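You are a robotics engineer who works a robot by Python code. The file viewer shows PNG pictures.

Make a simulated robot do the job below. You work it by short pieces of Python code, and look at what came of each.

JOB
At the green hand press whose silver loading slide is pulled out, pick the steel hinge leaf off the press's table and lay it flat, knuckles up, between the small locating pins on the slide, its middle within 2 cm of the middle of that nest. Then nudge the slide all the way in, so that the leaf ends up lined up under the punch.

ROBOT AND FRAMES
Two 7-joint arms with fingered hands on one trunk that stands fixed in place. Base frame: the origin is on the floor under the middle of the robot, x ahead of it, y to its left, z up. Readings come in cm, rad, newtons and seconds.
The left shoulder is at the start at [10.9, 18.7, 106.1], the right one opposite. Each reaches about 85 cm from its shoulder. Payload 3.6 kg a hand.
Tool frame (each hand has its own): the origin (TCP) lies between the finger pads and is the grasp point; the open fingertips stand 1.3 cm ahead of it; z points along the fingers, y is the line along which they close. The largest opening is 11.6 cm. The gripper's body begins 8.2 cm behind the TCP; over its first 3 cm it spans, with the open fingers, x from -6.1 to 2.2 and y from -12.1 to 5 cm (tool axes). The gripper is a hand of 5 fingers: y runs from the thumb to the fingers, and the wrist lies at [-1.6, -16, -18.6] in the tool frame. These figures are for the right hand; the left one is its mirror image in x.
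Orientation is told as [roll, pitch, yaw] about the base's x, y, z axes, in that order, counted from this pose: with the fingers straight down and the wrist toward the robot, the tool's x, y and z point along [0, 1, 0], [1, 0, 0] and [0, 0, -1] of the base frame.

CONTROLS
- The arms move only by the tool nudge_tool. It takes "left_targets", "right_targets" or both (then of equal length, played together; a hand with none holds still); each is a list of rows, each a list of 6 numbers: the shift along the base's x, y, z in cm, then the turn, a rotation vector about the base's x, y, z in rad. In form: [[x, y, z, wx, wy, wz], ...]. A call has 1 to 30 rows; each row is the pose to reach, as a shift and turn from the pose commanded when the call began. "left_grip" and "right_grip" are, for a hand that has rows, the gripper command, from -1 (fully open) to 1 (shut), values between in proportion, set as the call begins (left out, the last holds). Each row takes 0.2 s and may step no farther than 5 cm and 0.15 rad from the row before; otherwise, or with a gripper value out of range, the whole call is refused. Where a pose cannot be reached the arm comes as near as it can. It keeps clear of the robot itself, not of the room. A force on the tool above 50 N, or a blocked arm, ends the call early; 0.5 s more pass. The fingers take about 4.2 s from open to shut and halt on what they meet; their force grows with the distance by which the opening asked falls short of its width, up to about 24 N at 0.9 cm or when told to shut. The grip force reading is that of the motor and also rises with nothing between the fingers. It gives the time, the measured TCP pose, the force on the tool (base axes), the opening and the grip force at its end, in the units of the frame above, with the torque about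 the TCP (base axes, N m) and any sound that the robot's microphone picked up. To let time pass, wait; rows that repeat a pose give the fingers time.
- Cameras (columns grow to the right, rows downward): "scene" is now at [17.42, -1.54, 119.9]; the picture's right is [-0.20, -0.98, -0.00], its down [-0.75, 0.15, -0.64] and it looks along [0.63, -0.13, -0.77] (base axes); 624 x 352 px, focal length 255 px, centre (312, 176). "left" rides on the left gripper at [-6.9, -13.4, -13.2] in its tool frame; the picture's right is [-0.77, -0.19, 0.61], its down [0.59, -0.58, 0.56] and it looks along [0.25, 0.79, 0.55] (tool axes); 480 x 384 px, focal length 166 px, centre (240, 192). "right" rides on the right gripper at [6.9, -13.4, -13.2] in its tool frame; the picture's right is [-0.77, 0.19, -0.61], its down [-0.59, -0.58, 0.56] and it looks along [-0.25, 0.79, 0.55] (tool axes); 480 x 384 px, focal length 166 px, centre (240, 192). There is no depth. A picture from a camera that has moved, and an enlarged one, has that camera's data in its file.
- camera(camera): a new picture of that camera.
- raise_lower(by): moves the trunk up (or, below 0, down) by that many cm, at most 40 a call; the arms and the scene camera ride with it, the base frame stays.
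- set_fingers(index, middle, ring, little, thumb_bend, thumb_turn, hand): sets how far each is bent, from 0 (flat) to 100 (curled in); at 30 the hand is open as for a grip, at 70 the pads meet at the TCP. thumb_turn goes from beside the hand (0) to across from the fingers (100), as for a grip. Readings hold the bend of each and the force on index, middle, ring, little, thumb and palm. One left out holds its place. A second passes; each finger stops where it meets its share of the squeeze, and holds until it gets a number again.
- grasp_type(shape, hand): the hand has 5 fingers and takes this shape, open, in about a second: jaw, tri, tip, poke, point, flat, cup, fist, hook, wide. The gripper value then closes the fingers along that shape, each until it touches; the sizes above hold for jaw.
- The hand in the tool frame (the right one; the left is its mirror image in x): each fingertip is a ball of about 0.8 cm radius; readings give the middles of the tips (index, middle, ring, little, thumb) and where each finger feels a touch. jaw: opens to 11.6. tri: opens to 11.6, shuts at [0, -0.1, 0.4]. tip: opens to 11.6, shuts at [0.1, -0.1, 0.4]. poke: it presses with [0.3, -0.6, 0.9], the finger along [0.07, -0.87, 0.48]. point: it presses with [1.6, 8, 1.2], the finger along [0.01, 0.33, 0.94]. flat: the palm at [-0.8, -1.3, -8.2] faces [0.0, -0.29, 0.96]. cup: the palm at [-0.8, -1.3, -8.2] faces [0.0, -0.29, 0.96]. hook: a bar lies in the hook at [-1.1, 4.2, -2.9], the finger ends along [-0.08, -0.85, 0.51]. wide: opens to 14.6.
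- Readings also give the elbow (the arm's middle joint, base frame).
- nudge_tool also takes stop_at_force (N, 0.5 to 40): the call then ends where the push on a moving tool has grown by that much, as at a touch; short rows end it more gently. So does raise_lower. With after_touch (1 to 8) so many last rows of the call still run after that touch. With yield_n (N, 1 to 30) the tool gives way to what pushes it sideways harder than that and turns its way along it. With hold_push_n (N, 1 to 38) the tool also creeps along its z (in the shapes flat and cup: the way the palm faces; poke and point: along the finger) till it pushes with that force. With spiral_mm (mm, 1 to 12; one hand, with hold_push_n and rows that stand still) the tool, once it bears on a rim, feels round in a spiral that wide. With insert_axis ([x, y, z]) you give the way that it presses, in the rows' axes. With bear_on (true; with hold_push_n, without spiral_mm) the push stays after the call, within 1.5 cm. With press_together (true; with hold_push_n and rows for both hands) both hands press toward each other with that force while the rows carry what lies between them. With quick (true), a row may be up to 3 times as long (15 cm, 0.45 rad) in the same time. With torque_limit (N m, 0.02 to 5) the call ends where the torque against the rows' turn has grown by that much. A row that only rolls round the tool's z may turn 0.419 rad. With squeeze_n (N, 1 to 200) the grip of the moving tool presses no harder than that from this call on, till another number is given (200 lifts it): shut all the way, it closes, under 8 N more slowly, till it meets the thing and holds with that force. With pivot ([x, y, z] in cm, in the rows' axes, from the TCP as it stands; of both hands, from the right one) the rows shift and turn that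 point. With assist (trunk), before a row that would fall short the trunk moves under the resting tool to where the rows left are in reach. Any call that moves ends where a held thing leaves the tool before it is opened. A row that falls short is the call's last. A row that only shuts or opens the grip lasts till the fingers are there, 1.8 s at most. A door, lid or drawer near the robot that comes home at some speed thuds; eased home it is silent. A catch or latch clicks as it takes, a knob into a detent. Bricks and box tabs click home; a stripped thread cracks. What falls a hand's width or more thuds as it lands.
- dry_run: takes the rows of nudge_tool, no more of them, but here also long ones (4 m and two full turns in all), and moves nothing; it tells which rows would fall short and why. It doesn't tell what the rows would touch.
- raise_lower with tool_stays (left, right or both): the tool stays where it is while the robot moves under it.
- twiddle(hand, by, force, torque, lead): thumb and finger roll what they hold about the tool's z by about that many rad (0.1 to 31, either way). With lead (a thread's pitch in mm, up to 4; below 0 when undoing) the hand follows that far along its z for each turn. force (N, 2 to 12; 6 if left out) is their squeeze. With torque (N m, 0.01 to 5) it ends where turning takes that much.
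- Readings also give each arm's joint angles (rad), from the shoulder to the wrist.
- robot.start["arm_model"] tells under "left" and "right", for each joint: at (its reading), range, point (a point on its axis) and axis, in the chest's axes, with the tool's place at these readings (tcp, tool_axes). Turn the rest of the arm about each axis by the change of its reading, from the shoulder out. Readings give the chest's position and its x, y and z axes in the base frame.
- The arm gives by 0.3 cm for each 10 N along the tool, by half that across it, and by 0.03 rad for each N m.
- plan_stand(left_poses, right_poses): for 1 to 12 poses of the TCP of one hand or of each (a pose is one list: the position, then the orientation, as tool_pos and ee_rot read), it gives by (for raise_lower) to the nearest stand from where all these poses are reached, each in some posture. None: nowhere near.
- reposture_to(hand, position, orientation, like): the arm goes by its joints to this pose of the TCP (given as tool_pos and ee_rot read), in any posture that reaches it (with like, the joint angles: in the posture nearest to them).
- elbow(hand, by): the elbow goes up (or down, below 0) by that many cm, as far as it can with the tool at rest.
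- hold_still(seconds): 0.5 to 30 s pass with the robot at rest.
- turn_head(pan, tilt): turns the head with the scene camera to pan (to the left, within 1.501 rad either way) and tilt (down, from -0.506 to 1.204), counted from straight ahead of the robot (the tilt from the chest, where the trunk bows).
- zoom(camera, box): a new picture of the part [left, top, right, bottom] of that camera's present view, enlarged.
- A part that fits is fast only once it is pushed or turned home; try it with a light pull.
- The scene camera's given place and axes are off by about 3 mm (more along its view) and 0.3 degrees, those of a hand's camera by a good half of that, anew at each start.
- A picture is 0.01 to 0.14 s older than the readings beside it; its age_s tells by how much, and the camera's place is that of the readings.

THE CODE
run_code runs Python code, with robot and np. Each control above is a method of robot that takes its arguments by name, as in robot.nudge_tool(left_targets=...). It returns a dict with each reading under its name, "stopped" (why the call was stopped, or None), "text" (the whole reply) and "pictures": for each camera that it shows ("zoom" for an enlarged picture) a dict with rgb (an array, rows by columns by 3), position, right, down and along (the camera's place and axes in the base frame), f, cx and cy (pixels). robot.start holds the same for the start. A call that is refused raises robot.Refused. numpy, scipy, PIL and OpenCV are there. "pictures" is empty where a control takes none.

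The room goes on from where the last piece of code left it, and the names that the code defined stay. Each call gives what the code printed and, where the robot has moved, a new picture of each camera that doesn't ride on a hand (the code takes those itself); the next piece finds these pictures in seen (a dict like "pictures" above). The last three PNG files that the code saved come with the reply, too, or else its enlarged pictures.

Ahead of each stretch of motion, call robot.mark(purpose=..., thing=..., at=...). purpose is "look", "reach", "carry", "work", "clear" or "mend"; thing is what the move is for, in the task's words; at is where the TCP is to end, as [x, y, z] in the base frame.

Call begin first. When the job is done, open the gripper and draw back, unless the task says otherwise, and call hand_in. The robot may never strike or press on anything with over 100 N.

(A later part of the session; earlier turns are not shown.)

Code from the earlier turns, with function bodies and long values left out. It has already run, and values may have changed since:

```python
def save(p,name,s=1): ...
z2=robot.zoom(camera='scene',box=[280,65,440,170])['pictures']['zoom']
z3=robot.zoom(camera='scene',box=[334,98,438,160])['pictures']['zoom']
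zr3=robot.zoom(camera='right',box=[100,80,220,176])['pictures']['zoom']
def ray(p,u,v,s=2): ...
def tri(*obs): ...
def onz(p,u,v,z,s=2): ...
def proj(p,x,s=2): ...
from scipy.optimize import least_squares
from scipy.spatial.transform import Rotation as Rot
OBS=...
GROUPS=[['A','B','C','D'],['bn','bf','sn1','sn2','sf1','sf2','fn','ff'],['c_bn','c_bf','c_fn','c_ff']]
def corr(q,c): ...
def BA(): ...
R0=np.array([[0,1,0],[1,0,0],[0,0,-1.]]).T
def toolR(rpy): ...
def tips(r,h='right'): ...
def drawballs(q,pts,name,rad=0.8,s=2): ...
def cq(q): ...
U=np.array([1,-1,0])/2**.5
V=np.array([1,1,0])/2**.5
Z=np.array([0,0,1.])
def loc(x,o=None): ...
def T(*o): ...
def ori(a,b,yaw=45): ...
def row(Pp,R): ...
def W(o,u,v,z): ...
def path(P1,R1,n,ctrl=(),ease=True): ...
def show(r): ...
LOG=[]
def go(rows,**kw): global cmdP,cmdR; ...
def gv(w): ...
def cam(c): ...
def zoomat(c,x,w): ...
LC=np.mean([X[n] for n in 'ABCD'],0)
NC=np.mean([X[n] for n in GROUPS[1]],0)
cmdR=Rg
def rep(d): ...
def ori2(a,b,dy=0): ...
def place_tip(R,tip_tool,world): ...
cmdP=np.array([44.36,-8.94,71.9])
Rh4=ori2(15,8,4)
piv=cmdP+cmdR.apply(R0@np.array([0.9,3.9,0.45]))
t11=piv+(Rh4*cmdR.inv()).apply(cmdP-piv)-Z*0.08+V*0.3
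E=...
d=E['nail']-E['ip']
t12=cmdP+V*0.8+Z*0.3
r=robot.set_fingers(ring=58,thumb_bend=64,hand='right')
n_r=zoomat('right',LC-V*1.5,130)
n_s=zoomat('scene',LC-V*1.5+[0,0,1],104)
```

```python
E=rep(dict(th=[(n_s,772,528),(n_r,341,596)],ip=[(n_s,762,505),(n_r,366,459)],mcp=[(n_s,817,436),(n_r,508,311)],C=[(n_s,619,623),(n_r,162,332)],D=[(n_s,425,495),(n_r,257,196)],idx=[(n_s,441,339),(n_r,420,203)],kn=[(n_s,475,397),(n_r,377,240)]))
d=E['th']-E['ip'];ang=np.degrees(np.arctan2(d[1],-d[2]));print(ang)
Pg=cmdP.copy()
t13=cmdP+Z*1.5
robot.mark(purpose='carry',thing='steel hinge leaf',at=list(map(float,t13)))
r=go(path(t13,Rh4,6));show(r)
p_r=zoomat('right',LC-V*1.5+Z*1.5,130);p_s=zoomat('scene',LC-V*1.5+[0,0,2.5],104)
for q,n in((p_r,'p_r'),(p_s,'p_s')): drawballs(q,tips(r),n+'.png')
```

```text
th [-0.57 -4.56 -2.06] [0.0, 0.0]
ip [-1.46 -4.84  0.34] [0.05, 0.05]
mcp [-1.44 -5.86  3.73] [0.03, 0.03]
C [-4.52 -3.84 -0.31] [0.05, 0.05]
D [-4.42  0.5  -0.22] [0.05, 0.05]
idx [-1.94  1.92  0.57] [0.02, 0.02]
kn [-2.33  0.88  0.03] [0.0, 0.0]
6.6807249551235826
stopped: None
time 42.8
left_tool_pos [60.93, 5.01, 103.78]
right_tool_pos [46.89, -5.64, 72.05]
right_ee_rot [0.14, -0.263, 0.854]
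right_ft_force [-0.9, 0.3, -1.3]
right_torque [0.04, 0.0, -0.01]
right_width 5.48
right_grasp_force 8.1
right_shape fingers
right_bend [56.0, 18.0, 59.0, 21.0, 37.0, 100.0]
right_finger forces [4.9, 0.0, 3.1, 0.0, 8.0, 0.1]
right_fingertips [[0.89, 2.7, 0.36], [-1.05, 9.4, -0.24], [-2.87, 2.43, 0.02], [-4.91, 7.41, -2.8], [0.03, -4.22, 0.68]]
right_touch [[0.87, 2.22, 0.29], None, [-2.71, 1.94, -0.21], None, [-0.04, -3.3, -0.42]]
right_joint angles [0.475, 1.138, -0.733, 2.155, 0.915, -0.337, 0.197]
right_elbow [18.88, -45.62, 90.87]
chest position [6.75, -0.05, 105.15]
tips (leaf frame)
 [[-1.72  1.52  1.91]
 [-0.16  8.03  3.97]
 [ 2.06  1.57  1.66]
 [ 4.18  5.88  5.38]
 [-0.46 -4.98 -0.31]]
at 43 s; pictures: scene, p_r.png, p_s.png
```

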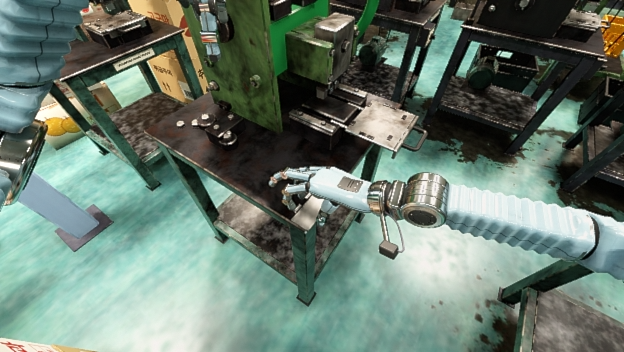

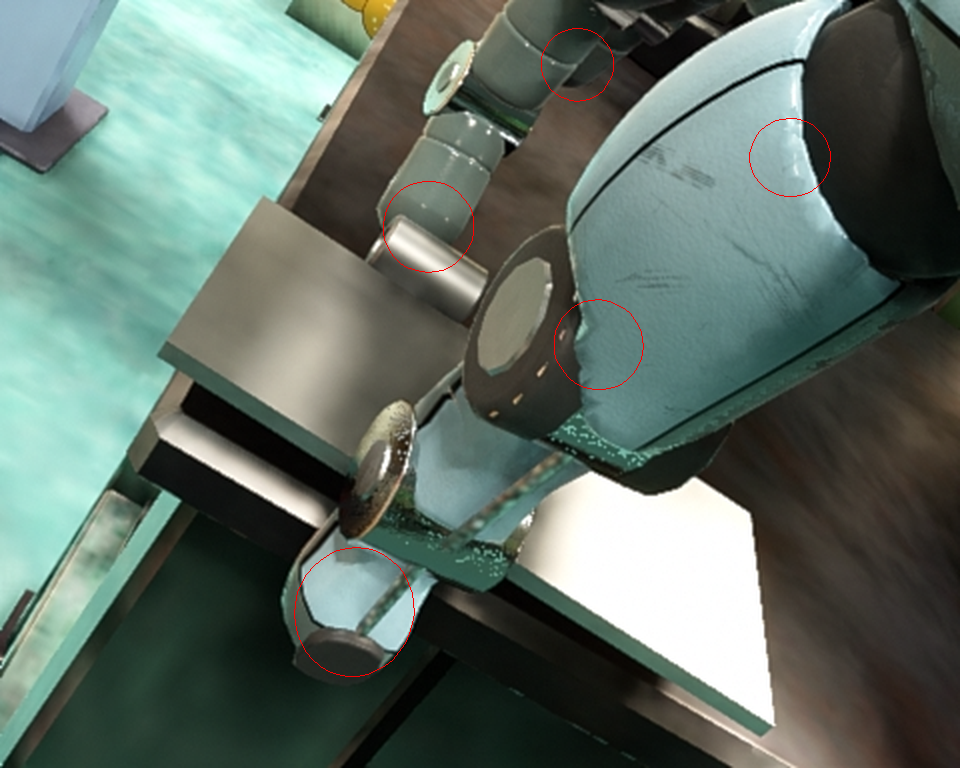

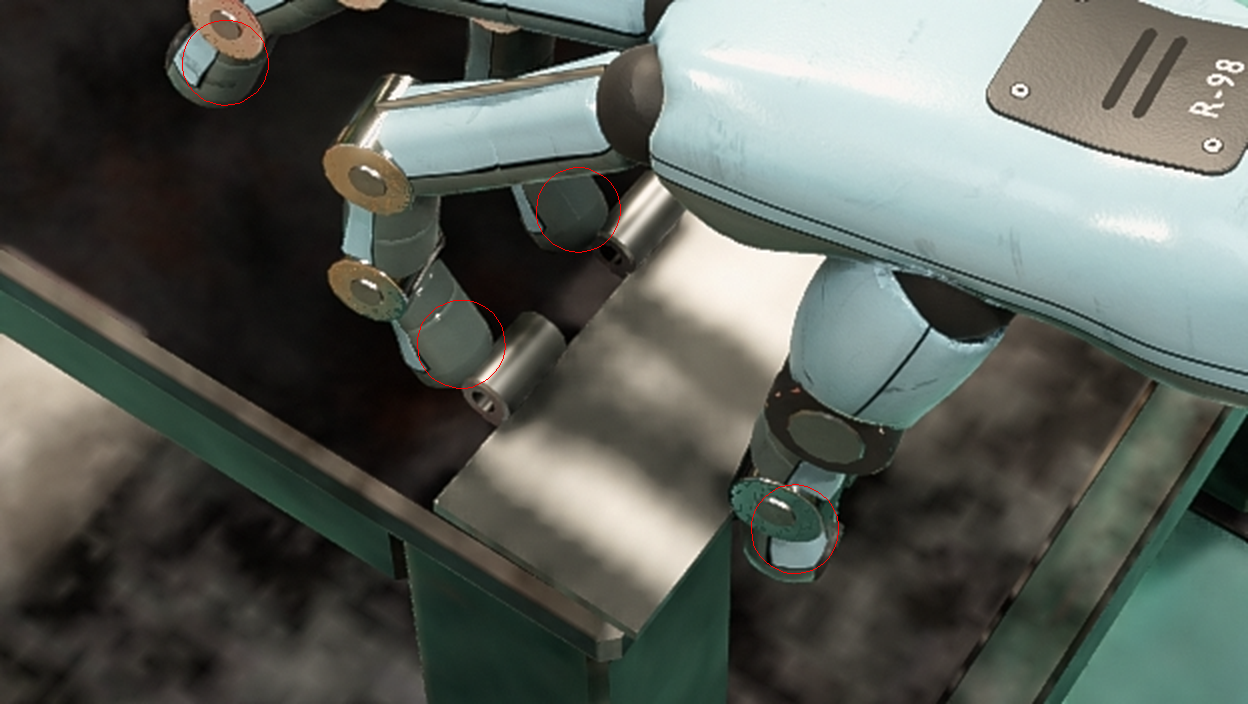

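```python
LEAF=dict(A=[5,2.2,0],B=[5,-2.2,0],C=[-5,-2.2,0],D=[-5,2.2,0],kn=[-2.92,2.66,0.27])
F=np.array([U,V,Z]).T
def fitleaf(obs,x0):
    def res(x):
        R=Rot.from_rotvec(x[3:]).as_matrix()
        return np.concatenate([proj(cq(q),x[:3]+F@R@np.array(LEAF[n]))-[u,v] for n,q,u,v in obs])
    s=least_squares(res,np.r_[x0,0,0,0]);print('res',np.round(s.fun,1));return s.x
xl=fitleaf([('C',p_s,636,636),('D',p_s,434,503),('kn',p_s,485,405),('C',p_r,166,340),('D',p_r,265,196),('kn',p_r,380,243),('B',p_r,774,723),('A',p_r,751,513)],LC)
print(loc(xl[:3]),np.degrees(xl[3:]))
print('tcp',p_r['position']-toolR(r['right_ee_rot'])@[6.9,-13.4,-13.2],r['right_tool_pos'],cmdP)
print('nest from scene on 77.5',np.mean([onz(cq(z3),o[0][1],o[0][2],77.5) for n,o in OBS.items() if n in GROUPS[1]],0),NC)
for n,o in dict(b1=[(z2,430,88),(zr3,392,222)],b2=[(z2,520,65),(zr3,737,343)],b3=[(z2,461,117),(zr3,478,328)],ram_bn=[(z2,436,115),(zr3,420,277)],p1=[(z2,383,232),(zr3,331,359)]).items(): print(n,loc(T(*o)[0],NC))
```

```text
res [ 0.6 -1.4 -0.   0.9 -1.2 -3.6 -1.2  0.1 -3.4  0.9  1.2 -1.8  1.2  0.9
 -0.9  0.8]
[ 0.5  -2.15  1.3 ] [ 1.24  1.42 -0.85]
tcp [46.91 -5.53 72.09] [46.89, -5.64, 72.05] [46.92 -5.63 71.95]
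nest from scene on 77.5 [ 67.1  -28.85  77.5 ] [ 66.81 -28.69  77.76]
b1 [-5.7  11.82 10.51]
b2 [ 7.28 14.93  6.73]
b3 [-2.11 12.43  7.5 ]
ram_bn [-4.31 12.29  8.71]
p1 [-5.34 13.7   3.87]
at 43 s; pictures: none, as the robot has not moved
```

```python
NS=np.array([67.05,-28.8,77.03])
cmdP=np.array([46.91,-5.57,72.04])
RL=Rot.from_rotvec(F@xl[3:])
dR=Rot.from_rotvec(U*np.radians(-21))*RL.inv()
Rpl=dR*cmdR
offL=cmdR.inv().apply(xl[:3]-cmdP)
tpl=W(NS,0,0.0,1.25)-Rpl.apply(offL)
thov=tpl+Z*2.2
ctrl=[cmdP+Z*8+V*2+U*1,cmdP+Z*14+V*2+U*10,thov-U*7+Z*2-V*0.8]
rows=path(thov,Rpl,20,ctrl=ctrl)
tl=np.array(r['right_fingertips'])
for w in rows:
    Pp=cmdP+w[:3];R=Rot.from_rotvec(w[3:])*cmdR
    print('leaf',loc(Pp+R.apply(offL),NS),'mid',loc(Pp+R.apply(R0@tl[1]),NS),'thumb',loc(Pp+R.apply(R0@tl[4]),NS))
print(robot.dry_run(right_targets=rows+[row(tpl,Rpl)])['text'])
```

```text
leaf [-29.5   1.1  -4.9] mid [-30.2   11.35  -2.28] thumb [-30.49  -1.67  -6.51]
leaf [-29.39   1.25  -4.28] mid [-30.1   11.52  -1.73] thumb [-30.38  -1.53  -5.87]
leaf [-29.13   1.47  -3.27] mid [-29.85  11.77  -0.84] thumb [-30.12  -1.33  -4.82]
leaf [-28.62   1.74  -1.93] mid [-29.35  12.07   0.33] thumb [-29.6   -1.09  -3.44]
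leaf [-27.74   1.99  -0.37] mid [-28.48  12.37   1.69] thumb [-28.72  -0.86  -1.82]
leaf [-26.41   2.18   1.26] mid [-27.16  12.6    3.08] thumb [-27.38  -0.71  -0.13]
leaf [-24.6    2.25   2.79] mid [-25.37  12.71   4.33] thumb [-25.57  -0.68   1.47]
leaf [-22.37   2.17   4.05] mid [-23.16  12.67   5.3 ] thumb [-23.34  -0.79   2.82]
leaf [-19.85   1.96   4.97] mid [-20.66  12.49   5.91] thumb [-20.81  -1.04   3.82]
leaf [-17.17   1.65   5.53] mid [-17.99  12.2    6.14] thumb [-18.12  -1.39   4.47]
leaf [-14.46   1.28   5.76] mid [-15.29  11.85   6.05] thumb [-15.4   -1.79   4.79]
leaf [-11.81   0.9    5.73] mid [-12.66  11.47   5.7 ] thumb [-12.74  -2.2    4.85]
leaf [-9.3   0.54  5.49] mid [-10.17  11.1    5.17] thumb [-10.23  -2.58   4.7 ]
leaf [-7.    0.25  5.14] mid [-7.88 10.8   4.54] thumb [-7.93 -2.9   4.42]
leaf [-4.96  0.04  4.72] mid [-5.85 10.57  3.88] thumb [-5.88 -3.12  4.08]
leaf [-3.23 -0.08  4.31] mid [-4.13 10.43  3.26] thumb [-4.15 -3.25  3.73]
leaf [-1.84 -0.11  3.95] mid [-2.75 10.39  2.73] thumb [-2.75 -3.29  3.42]
leaf [-0.82 -0.07  3.68] mid [-1.74 10.41  2.33] thumb [-1.74 -3.26  3.18]
leaf [-0.21 -0.02  3.51] mid [-1.12 10.45  2.09] thumb [-1.12 -3.22  3.04]
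leaf [0.   0.   3.45] mid [-0.92 10.47  2.01] thumb [-0.91 -3.19  2.99]
every row is in reach
right fingertips at the last pose, as now bent (base frame): [[68.0, -24.6, 77.3], [73.8, -20.7, 76.8], [70.6, -27.2, 77.2], [75.9, -24.7, 79.0], [64.2, -30.4, 77.8]]
at 43 s; pictures: scene
```

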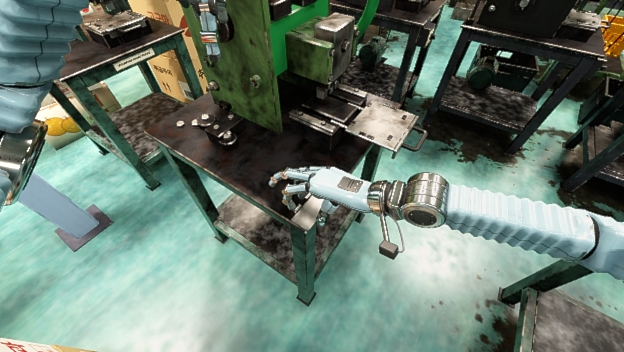

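```python
robot.mark(purpose='carry',thing='steel hinge leaf',at=list(map(float,tpl)))
r=go(rows);show(r)
q_r=zoomat('right',NS+Z*1,220);q_s=zoomat('scene',NS+Z*1.5,104);q_l=zoomat('left',NS+V*4,110)
for q,n in((q_r,'q_r'),(q_s,'q_s'),(q_l,'q_l')): save(q,n+'.png',2)
```

```text
stopped: None
time 47.9
left_tool_pos [60.94, 5.0, 103.78]
right_tool_pos [67.04, -27.19, 80.11]
right_ee_rot [0.144, 0.126, 0.872]
right_ft_force [-1.0, -0.6, -0.7]
right_torque [0.0, 0.01, 0.03]
right_width 5.5
right_grasp_force 8.4
right_shape fingers
right_bend [56.0, 18.0, 59.0, 21.0, 37.0, 100.0]
right_finger forces [5.0, 0.0, 3.2, 0.0, 7.8, 0.0]
right_fingertips [[0.89, 2.7, 0.36], [-1.05, 9.4, -0.24], [-2.87, 2.43, 0.02], [-4.91, 7.41, -2.8], [0.03, -4.22, 0.68]]
right_touch [[0.93, 2.21, 0.33], None, [-2.69, 1.8, -0.27], None, [0.0, -3.28, -0.41]]
right_joint angles [1.169, 1.073, -0.71, 1.004, 1.888, -1.197, -0.799]
right_elbow [32.8, -40.38, 99.76]
chest position [6.75, -0.05, 105.15]
tips (leaf frame)
 [[27.72  0.49  8.93]
 [29.14  7.33  8.4 ]
 [31.5   0.53  8.76]
 [33.46  5.97 10.62]
 [29.12 -6.33  9.36]]
at 48 s; pictures: scene, q_r.png, q_s.png, q_l.png
```

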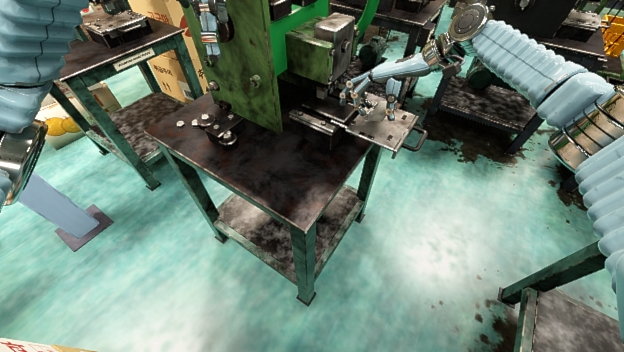

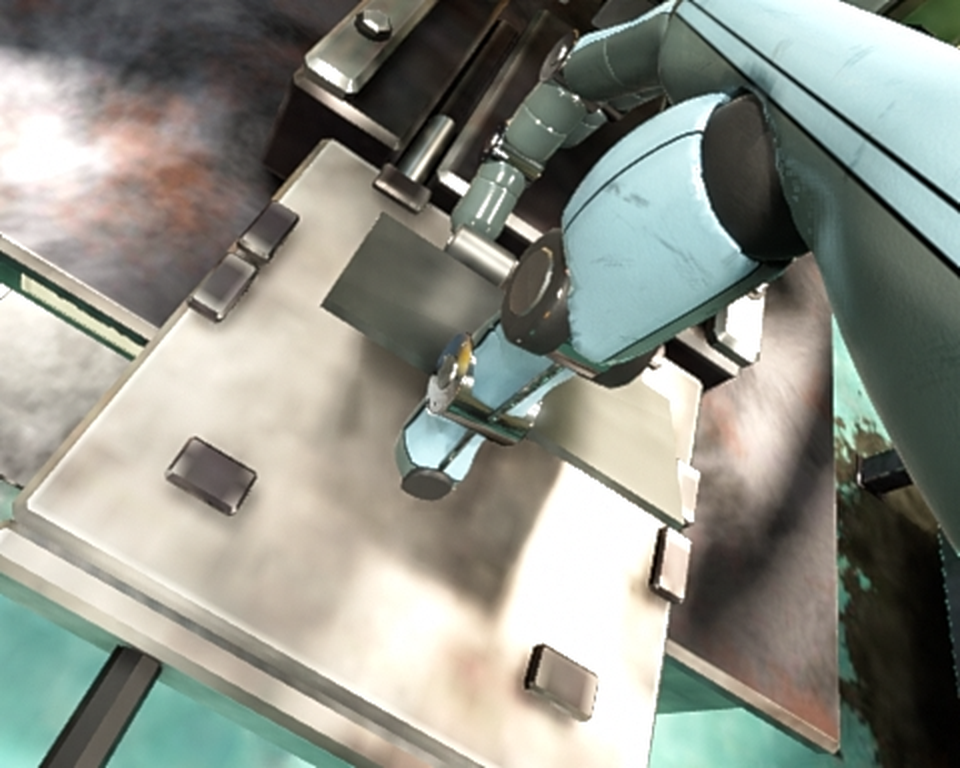

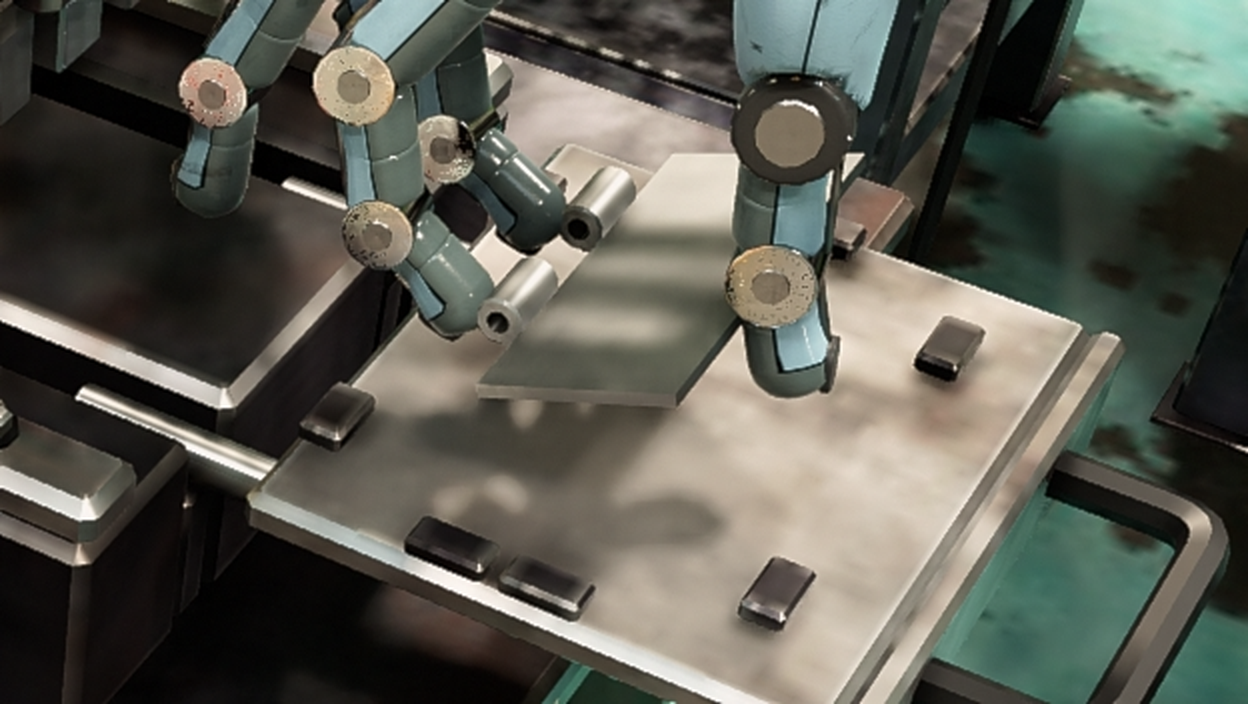

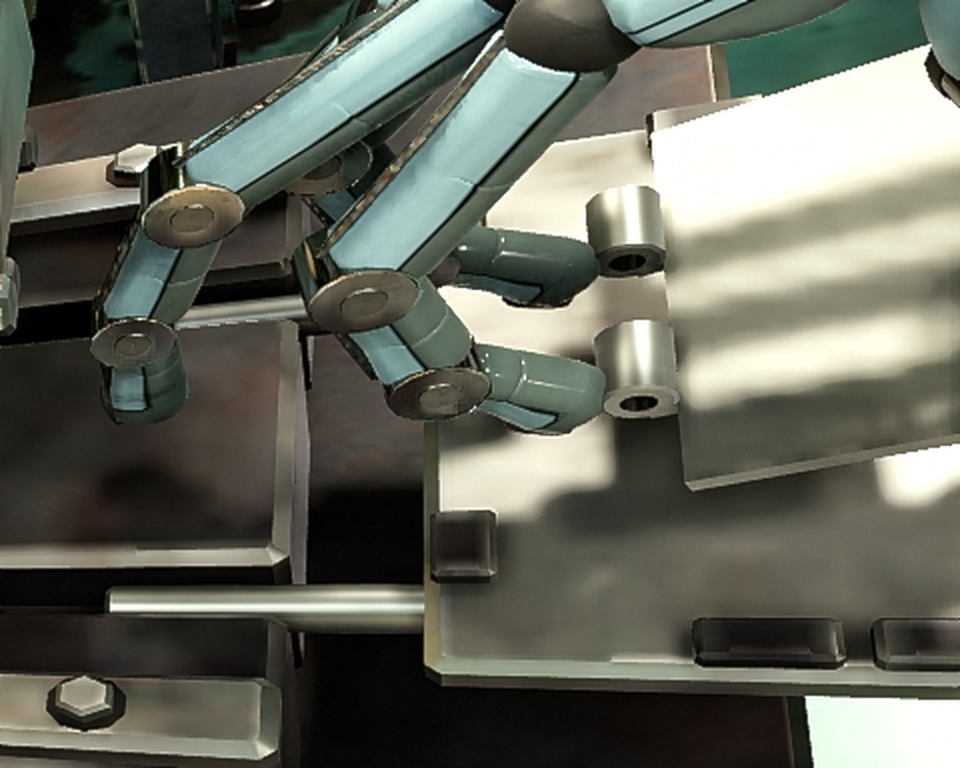

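```python
def repn(d):
    o={}
    for n,ob in d.items():
        x,e=T(*ob);o[n]=loc(x,NS);print(n,o[n],e)
    return o
E=repn(dict(bn=[(q_s,338,411),(q_r,401,185),(q_l,463,542)],sn1=[(q_s,453,541),(q_r,268,229),(q_l,768,639)],sn2=[(q_s,547,582),(q_r,223,286)],fn=[(q_s,778,587),(q_r,211,475)],ff=[(q_s,951,342),(q_r,566,681)],
 D=[(q_s,477,385),(q_r,382,211),(q_l,686,480)],C=[(q_s,677,394),(q_r,322,302)],A=[(q_s,671,154),(q_r,670,400),(q_l,651,134)],B=[(q_s,863,154),(q_r,689,523)],kn=[(q_s,498,322),(q_l,638,403)],kf=[(q_s,579,229),(q_l,628,262)],th=[(q_s,787,357),(q_r,432,455)],idx=[(q_s,458,302),(q_l,570,395)],mid=[(q_s,210,183),(q_l,146,388)]))
```

```text
bn [-4.96  4.99  0.6 ] [0.03, 0.02, 0.01]
sn1 [-7.38  0.98  0.54] [0.08, 0.05, 0.05]
sn2 [-7.32 -1.15  0.47] [0.05, 0.05]
fn [-4.85 -5.15  0.5 ] [0.04, 0.04]
ff [ 4.91 -5.11  0.48] [0.0, 0.0]
D [-5.01  2.    2.66] [0.01, 0.01, 0.02]
C [-4.95 -2.15  4.16] [0.06, 0.06]
A [4.97 2.05 2.57] [0.05, 0.04, 0.05]
B [ 5.16 -1.96  4.05] [0.05, 0.05]
kn [-3.08  2.52  2.83] [0.02, 0.02]
kf [0.88 2.5  2.82] [0.01, 0.01]
th [-0.94 -3.15  2.89] [0.1, 0.1]
idx [-2.87  3.48  2.87] [0.07, 0.07]
mid [-1.09 10.45  2.14] [0.07, 0.07]
at 48 s; pictures: none, as the robot has not moved
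```

```python
P0=cmdP.copy()
t14=cmdP-Z*1.7
rows=path(t14,Rpl,5)+[row(t14-Z*0.12*i,Rpl) for i in range(1,6)]
robot.mark(purpose='carry',thing='steel hinge leaf',at=list(map(float,P0-Z*2.15)))
r=go(rows,stop_at_force=2.5);show(r)
if r['stopped']: cmdP=np.array([P0[0],P0[1],r['right_tool_pos'][2]]);cmdR=Rpl
q_r=zoomat('right',NS+Z*1,220);q_s=zoomat('scene',NS+Z*1.5,104);q_l=zoomat('left',NS+V*4,110)
for q,n in((q_r,'q_r'),(q_s,'q_s'),(q_l,'q_l')): save(q,n+'.png',2)
```

```text
stopped: stopped in row 8 (right hand): the force on the tool changed by as much as was asked; the commanded pose now lies on the row's line, as far along as the tool got
time 50.0
left_tool_pos [60.94, 5.01, 103.76]
right_tool_pos [67.07, -27.21, 78.48]
right_ee_rot [0.144, 0.125, 0.873]
right_ft_force [0.4, 0.5, -0.3]
right_torque [-0.03, 0.0, -0.01]
right_width 5.5
right_grasp_force 9.1
right_shape fingers
right_bend [57.0, 18.0, 59.0, 21.0, 37.0, 100.0]
right_finger forces [5.7, 0.0, 3.6, 0.0, 8.2, 0.0]
right_fingertips [[0.89, 2.7, 0.36], [-1.05, 9.4, -0.24], [-2.87, 2.43, 0.02], [-4.91, 7.41, -2.8], [0.03, -4.22, 0.68]]
right_touch [[0.95, 2.14, 0.24], None, [-2.76, 1.87, -0.12], None, [0.03, -3.23, -0.44]]
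right_joint angles [1.147, 1.052, -0.707, 0.986, 1.881, -1.18, -0.824]
right_elbow [32.42, -40.47, 98.6]
chest position [6.76, -0.05, 105.15]
tips (leaf frame)
 [[27.76  0.5   7.3 ]
 [29.17  7.34  6.78]
 [31.54  0.54  7.14]
 [33.49  5.98  8.99]
 [29.16 -6.32  7.73]]
at 50 s; pictures: scene, q_r.png, q_s.png, q_l.png
```

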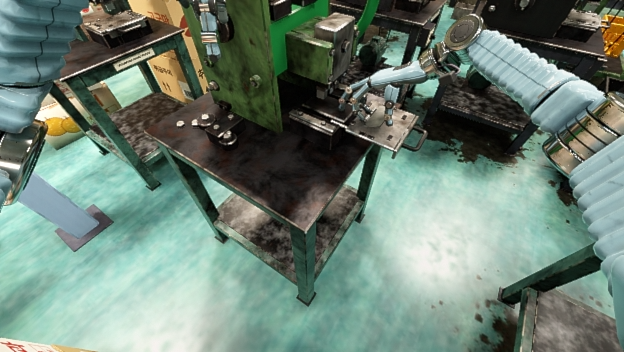

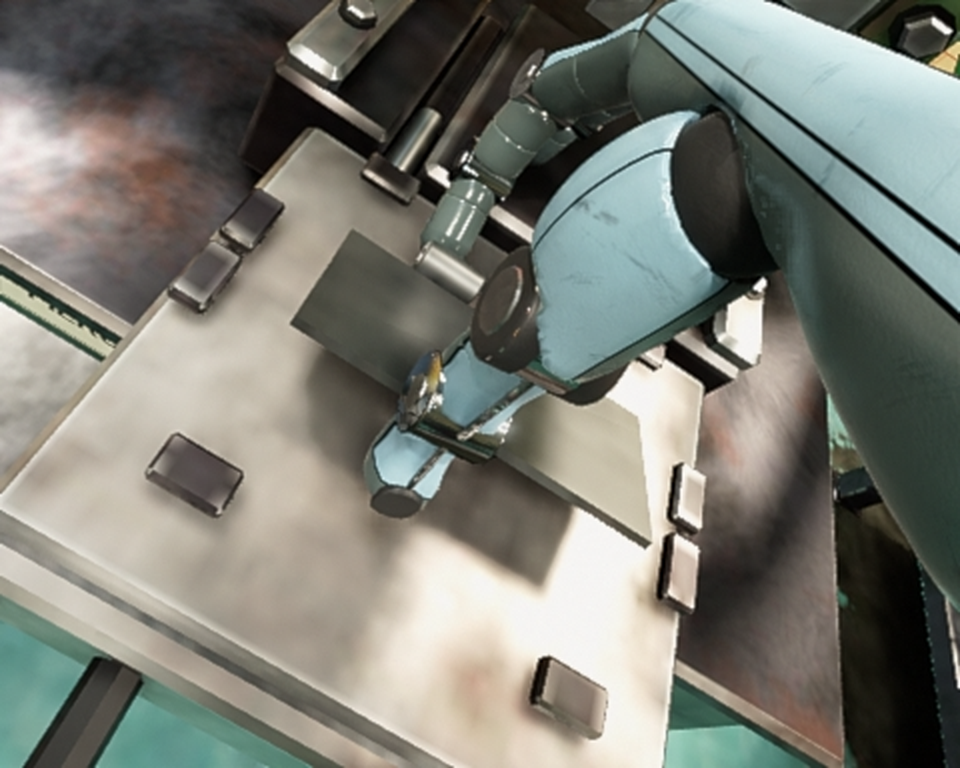

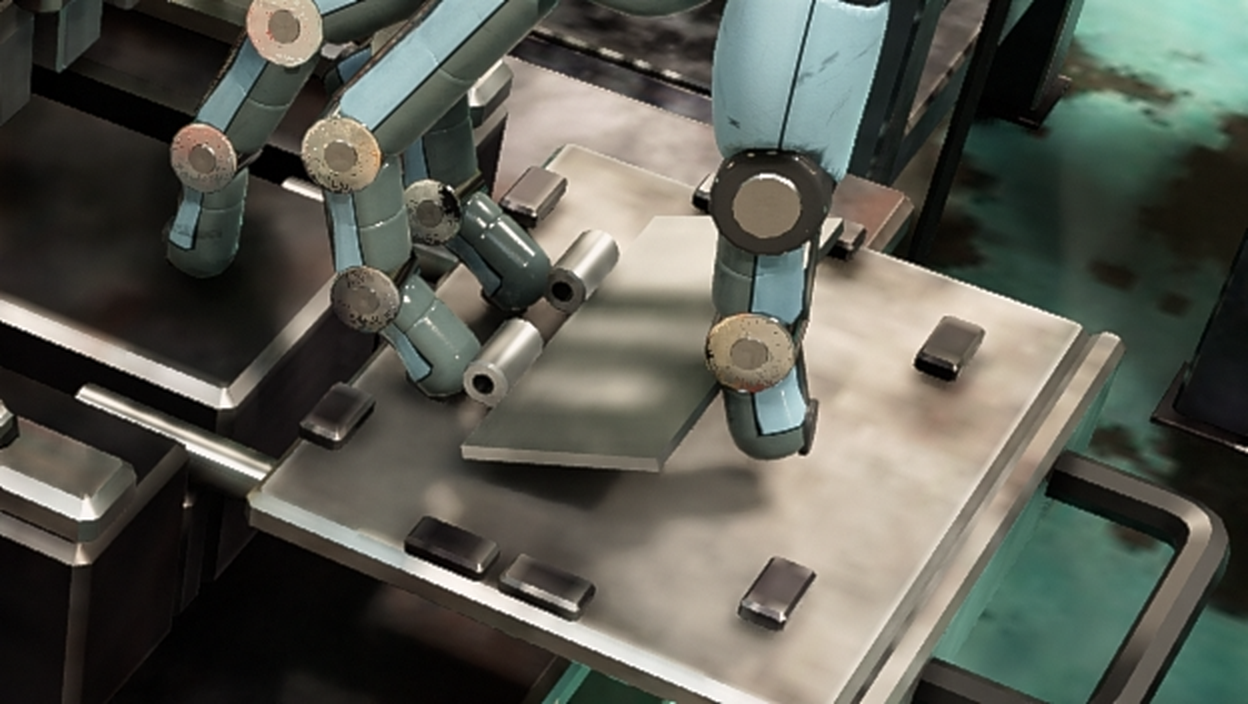

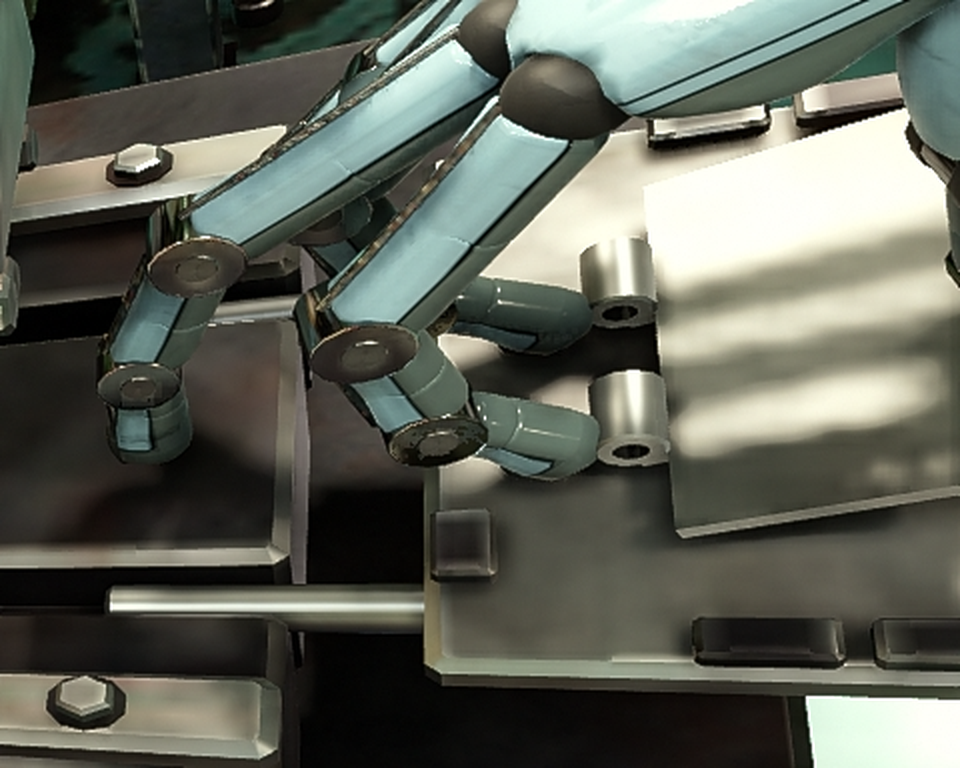

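```python
E=repn(dict(bn=[(q_s,338,411),(q_r,391,176),(q_l,462,541)],D=[(q_s,462,447),(q_r,352,229),(q_l,677,528)],C=[(q_s,659,460),(q_r,291,320)],A=[(q_s,654,217),(q_l,644,186)],kn=[(q_s,483,383),(q_l,630,451)],kf=[(q_s,564,291),(q_l,620,313)],th=[(q_s,767,420),(q_r,401,472)],idx=[(q_s,444,363),(q_l,563,441)],ring=[(q_s,520,279),(q_l,558,321)]))
```

```text
bn [-4.96  5.01  0.62] [0.01, 0.0, 0.01]
D [-5.06  2.05  1.07] [0.02, 0.03, 0.03]
C [-5.03 -2.13  2.56] [0.03, 0.03]
A [4.77 2.07 1.04] [0.02, 0.02]
kn [-3.12  2.57  1.23] [0.01, 0.01]
kf [0.88 2.55 1.16] [0.03, 0.03]
th [-1.01 -3.11  1.3 ] [0.08, 0.08]
idx [-2.84  3.54  1.23] [0.08, 0.08]
ring [0.67 3.49 1.26] [0.03, 0.03]
at 50 s; pictures: none, as the robot has not moved
```

```python
t15=cmdP-Z*0.4
robot.mark(purpose='carry',thing='steel hinge leaf',at=list(map(float,t15)))
r=go(path(t15,Rpl,3));show(r)
if r['stopped'] is None:
    robot.mark(purpose='clear',thing='steel hinge leaf',at=list(map(float,t15)))
    r=robot.set_fingers(thumb_bend=31,hand='right');LOG.append(r);show(r);print(r['text'][-200:])
q_r=zoomat('right',NS+Z*1,220);q_s=zoomat('scene',NS+Z*1.5,104);q_l=zoomat('left',NS+V*4,110)
for q,n in((q_r,'q_r'),(q_s,'q_s'),(q_l,'q_l')): save(q,n+'.png',2)
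```

```text
stopped: None
time 50.7
left_tool_pos [60.88, 5.01, 103.81]
right_tool_pos [67.08, -27.18, 78.43]
right_ee_rot [0.146, 0.121, 0.872]
right_ft_force [-1.6, -0.1, 5.7]
right_torque [0.11, -0.09, 0.02]
right_width 5.47
right_grasp_force 13.1
right_shape fingers
right_bend [57.0, 18.0, 59.0, 21.0, 37.0, 100.0]
right_finger forces [10.2, 0.0, 6.5, 0.1, 9.5, 0.0]
right_fingertips [[0.89, 2.7, 0.36], [-1.05, 9.4, -0.24], [-2.81, 2.37, -0.1], [-4.91, 7.41, -2.8], [0.03, -4.22, 0.68]]
right_touch [[0.66, 2.31, 0.61], None, [-2.9, 1.97, 0.18], None, [0.04, -3.36, -0.42]]
right_joint angles [1.143, 1.049, -0.703, 0.983, 1.883, -1.176, -0.829]
right_elbow [32.58, -40.27, 98.72]
chest position [6.69, -0.04, 105.17]
tips (leaf frame)
 [[27.74  0.53  7.27]
 [29.16  7.37  6.77]
 [31.49  0.52  7.22]
 [33.49  6.    8.96]
 [29.14 -6.29  7.66]]
stopped: None
time 51.6
left_tool_pos [60.89, 5.04, 103.8]
right_tool_pos [67.06, -27.15, 78.41]
right_ee_rot [0.142, 0.118, 0.874]
right_ft_force [-0.8, -0.1, 5.3]
right_mean force [-0.92, 0.46, 5.0]
right_torque [0.04, -0.12, -0.02]
right_width 6.98
right_grasp_force 2.7
right_shape fingers
right_bend [57.0, 18.0, 59.0, 21.0, 37.0, 100.0]
right_finger forces [2.8, 0.0, 1.9, 0.0, 0.0, 0.1]
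right_fingertips [[0.89, 2.7, 0.36], [-1.05, 9.4, -0.24], [-2.81, 2.37, -0.1], [-4.91, 7.41, -2.8], [-0.25, -5.8, 0.64]]
right_touch [[0.4, 2.66, 1.24], None, [-3.29, 2.1, 0.86], None, None]
right_joint angles [1.141, 1.051, -0.702, 0.986, 1.883, -1.175, -0.829]
right_elbow [32.52, -40.3, 98.77]
chest position [6.7, -0.03, 105.16]
tips (leaf frame)
 [[27.7   0.54  7.25]
 [29.11  7.38  6.78]
 [31.45  0.53  7.22]
 [33.43  6.02  8.99]
 [29.54 -7.82  7.82]]
77]
trunk travel left (down, up): [-24.4, 51.9]
chest position: [6.7, -0.03, 105.16]
chest axes: [[0.9755, 0.0001, -0.2199], [-0.0001, 1.0, 0.0], [0.2199, 0.0, 0.9755]]
head pan, tilt: [-0.199, 0.876]
at 52 s; pictures: scene, q_r.png, q_s.png, q_l.png
```

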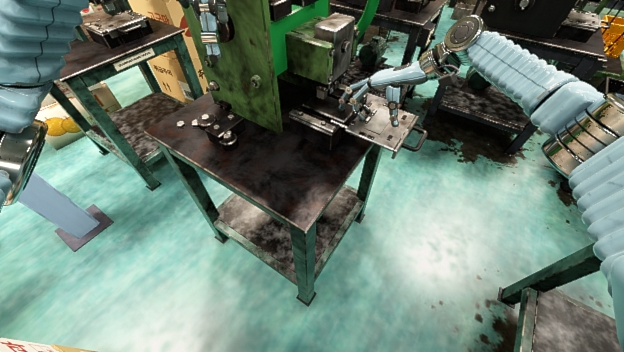

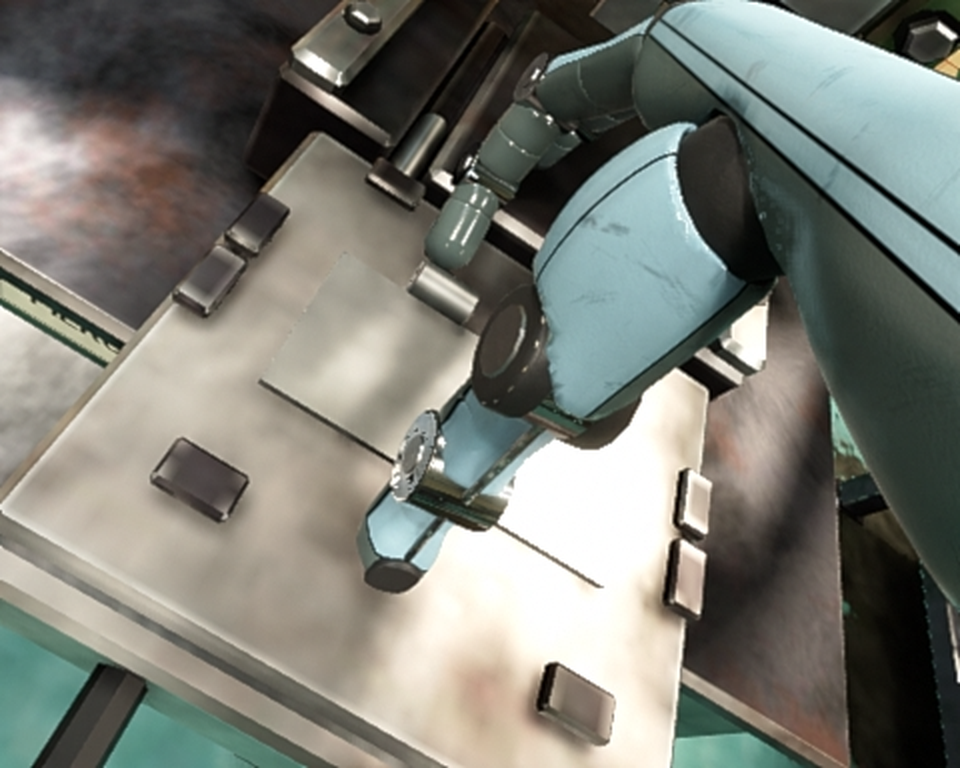

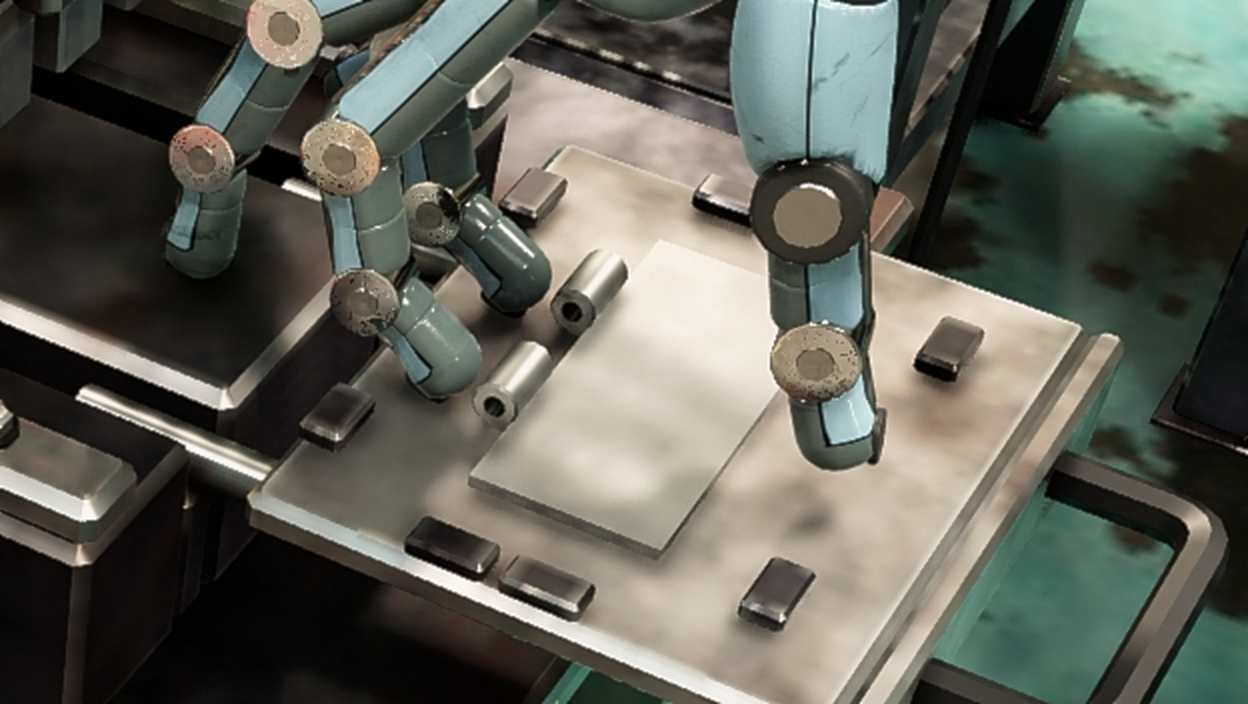

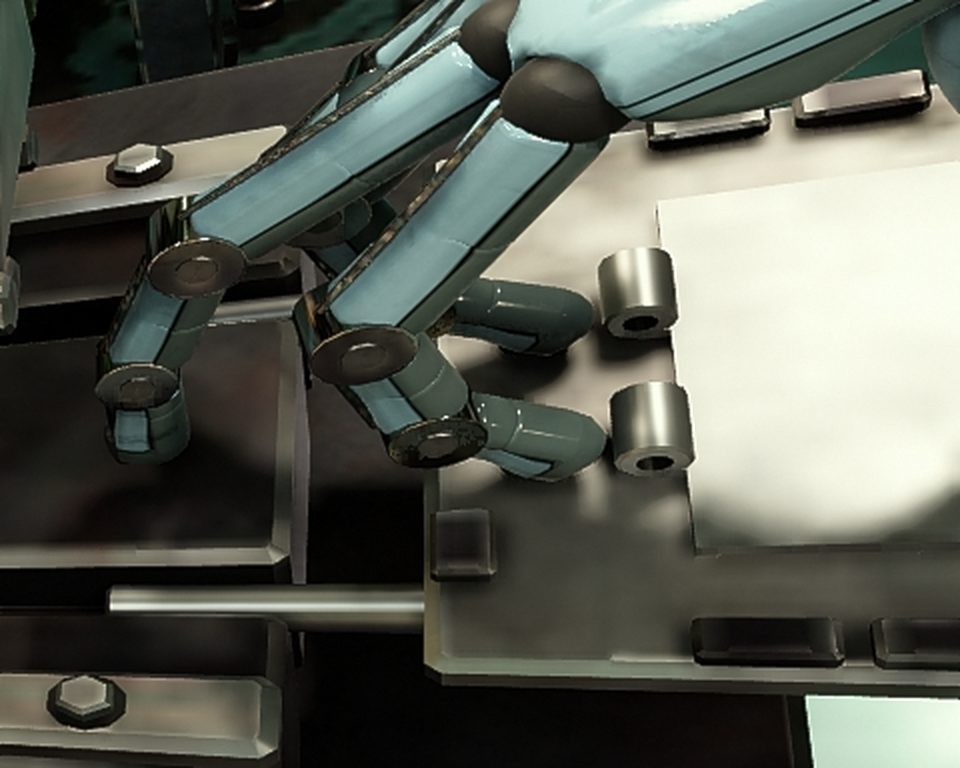

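```python
E=repn(dict(bn=[(q_s,338,411),(q_r,396,181),(q_l,462,541)],fn=[(q_s,778,587),(q_r,200,478)],ff=[(q_s,951,342),(q_r,581,702)],D=[(q_s,469,474),(q_r,345,251),(q_l,696,548)],C=[(q_s,660,549),(q_r,261,380)],A=[(q_s,660,240),(q_l,658,201)]))
print('leaf middle',(E['A']+E['C'])/2,'nest middle',(E['bn']+E['ff'])/2)
Rpu=ori(3,4)
t16=cmdP+Z*3.2-V*0.3
robot.mark(purpose='clear',thing='steel hinge leaf',at=list(map(float,t16)))
r=go(path(t16,Rpl,4,ctrl=[cmdP+Z*2+V*0.1]));print(r['stopped'],r['right_ft_force'])
t17=W(NS,-1,-20.3,2.6)
rows=path(t17,Rpu,12,ctrl=[cmdP+Z*1.5-V*2,t17+Z*2+V*2])
print(robot.dry_run(right_targets=rows+[row(W(NS,-1,-20.3,-3),Rpu),row(W(NS,-1,-3,-3),Rpu)])['text'])
robot.mark(purpose='reach',thing='loading slide',at=list(map(float,W(NS,-1,-20.3,-3))))
r=go(rows,right_grip=gv(6),squeeze_n=200);show(r);print([loc(t,NS) for t in tips(r)])
q_r=zoomat('right',NS-V*8,220);q_s=zoomat('scene',NS-V*9+Z*1.5,150)
for q,n in((q_r,'q_r'),(q_s,'q_s')): save(q,n+'.png',2)
```

```text
bn [-4.84  5.04  0.51] [0.04, 0.04, 0.06]
fn [-4.77 -5.14  0.44] [0.05, 0.05]
ff [ 5.18 -5.07  0.3 ] [0.02, 0.02]
D [-4.98  1.8   0.34] [0.05, 0.08, 0.12]
C [-4.85 -2.57  0.28] [0.04, 0.04]
A [4.74 1.83 0.53] [0.01, 0.01]
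leaf middle [-0.05 -0.37  0.41] nest middle [ 0.17 -0.01  0.4 ]
None [0.4, 0.6, 0.3]
every row is in reach
right fingertips at the last pose, as now bent (base frame): [[65.5, -27.6, 73.8], [71.6, -24.3, 74.6], [67.9, -30.5, 74.0], [73.0, -28.6, 76.9], [59.7, -35.1, 73.4]]
stopped: None
time 55.7
left_tool_pos [60.93, 5.0, 103.78]
right_tool_pos [52.1, -42.36, 79.69]
right_ee_rot [0.067, -0.052, 0.788]
right_ft_force [0.7, 0.2, 0.3]
right_torque [-0.04, -0.06, 0.0]
right_width 6.02
right_grasp_force 0.0
right_shape jaw
right_bend [49.0, 49.0, 50.0, 49.0, 49.0, 100.0]
right_finger forces [0.0, 0.0, 0.1, 0.0, 0.1, 0.0]
right_fingertips [[0.94, 3.83, 0.45], [-0.94, 3.81, 0.46], [-2.76, 3.79, 0.03], [-4.35, 4.1, -1.66], [-0.02, -3.88, 0.49]]
right_joint angles [0.253, 1.515, -0.178, 1.367, 2.405, -1.0, -1.22]
right_elbow [14.14, -49.85, 101.98]
chest position [6.74, -0.06, 105.16]
tips (leaf frame)
 [[ 28.07 -19.51   8.89]
 [ 29.94 -19.52   8.75]
 [ 31.79 -19.55   9.06]
 [ 33.48 -19.32  10.65]
 [ 29.04 -27.21   8.39]]
[array([ -1.96, -16.32,   2.47]), array([ -0.09, -16.33,   2.34]), array([  1.76, -16.36,   2.64]), array([  3.46, -16.12,   4.24]), array([ -0.99, -24.01,   1.97])]
at 56 s; pictures: scene, q_r.png, q_s.png
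```

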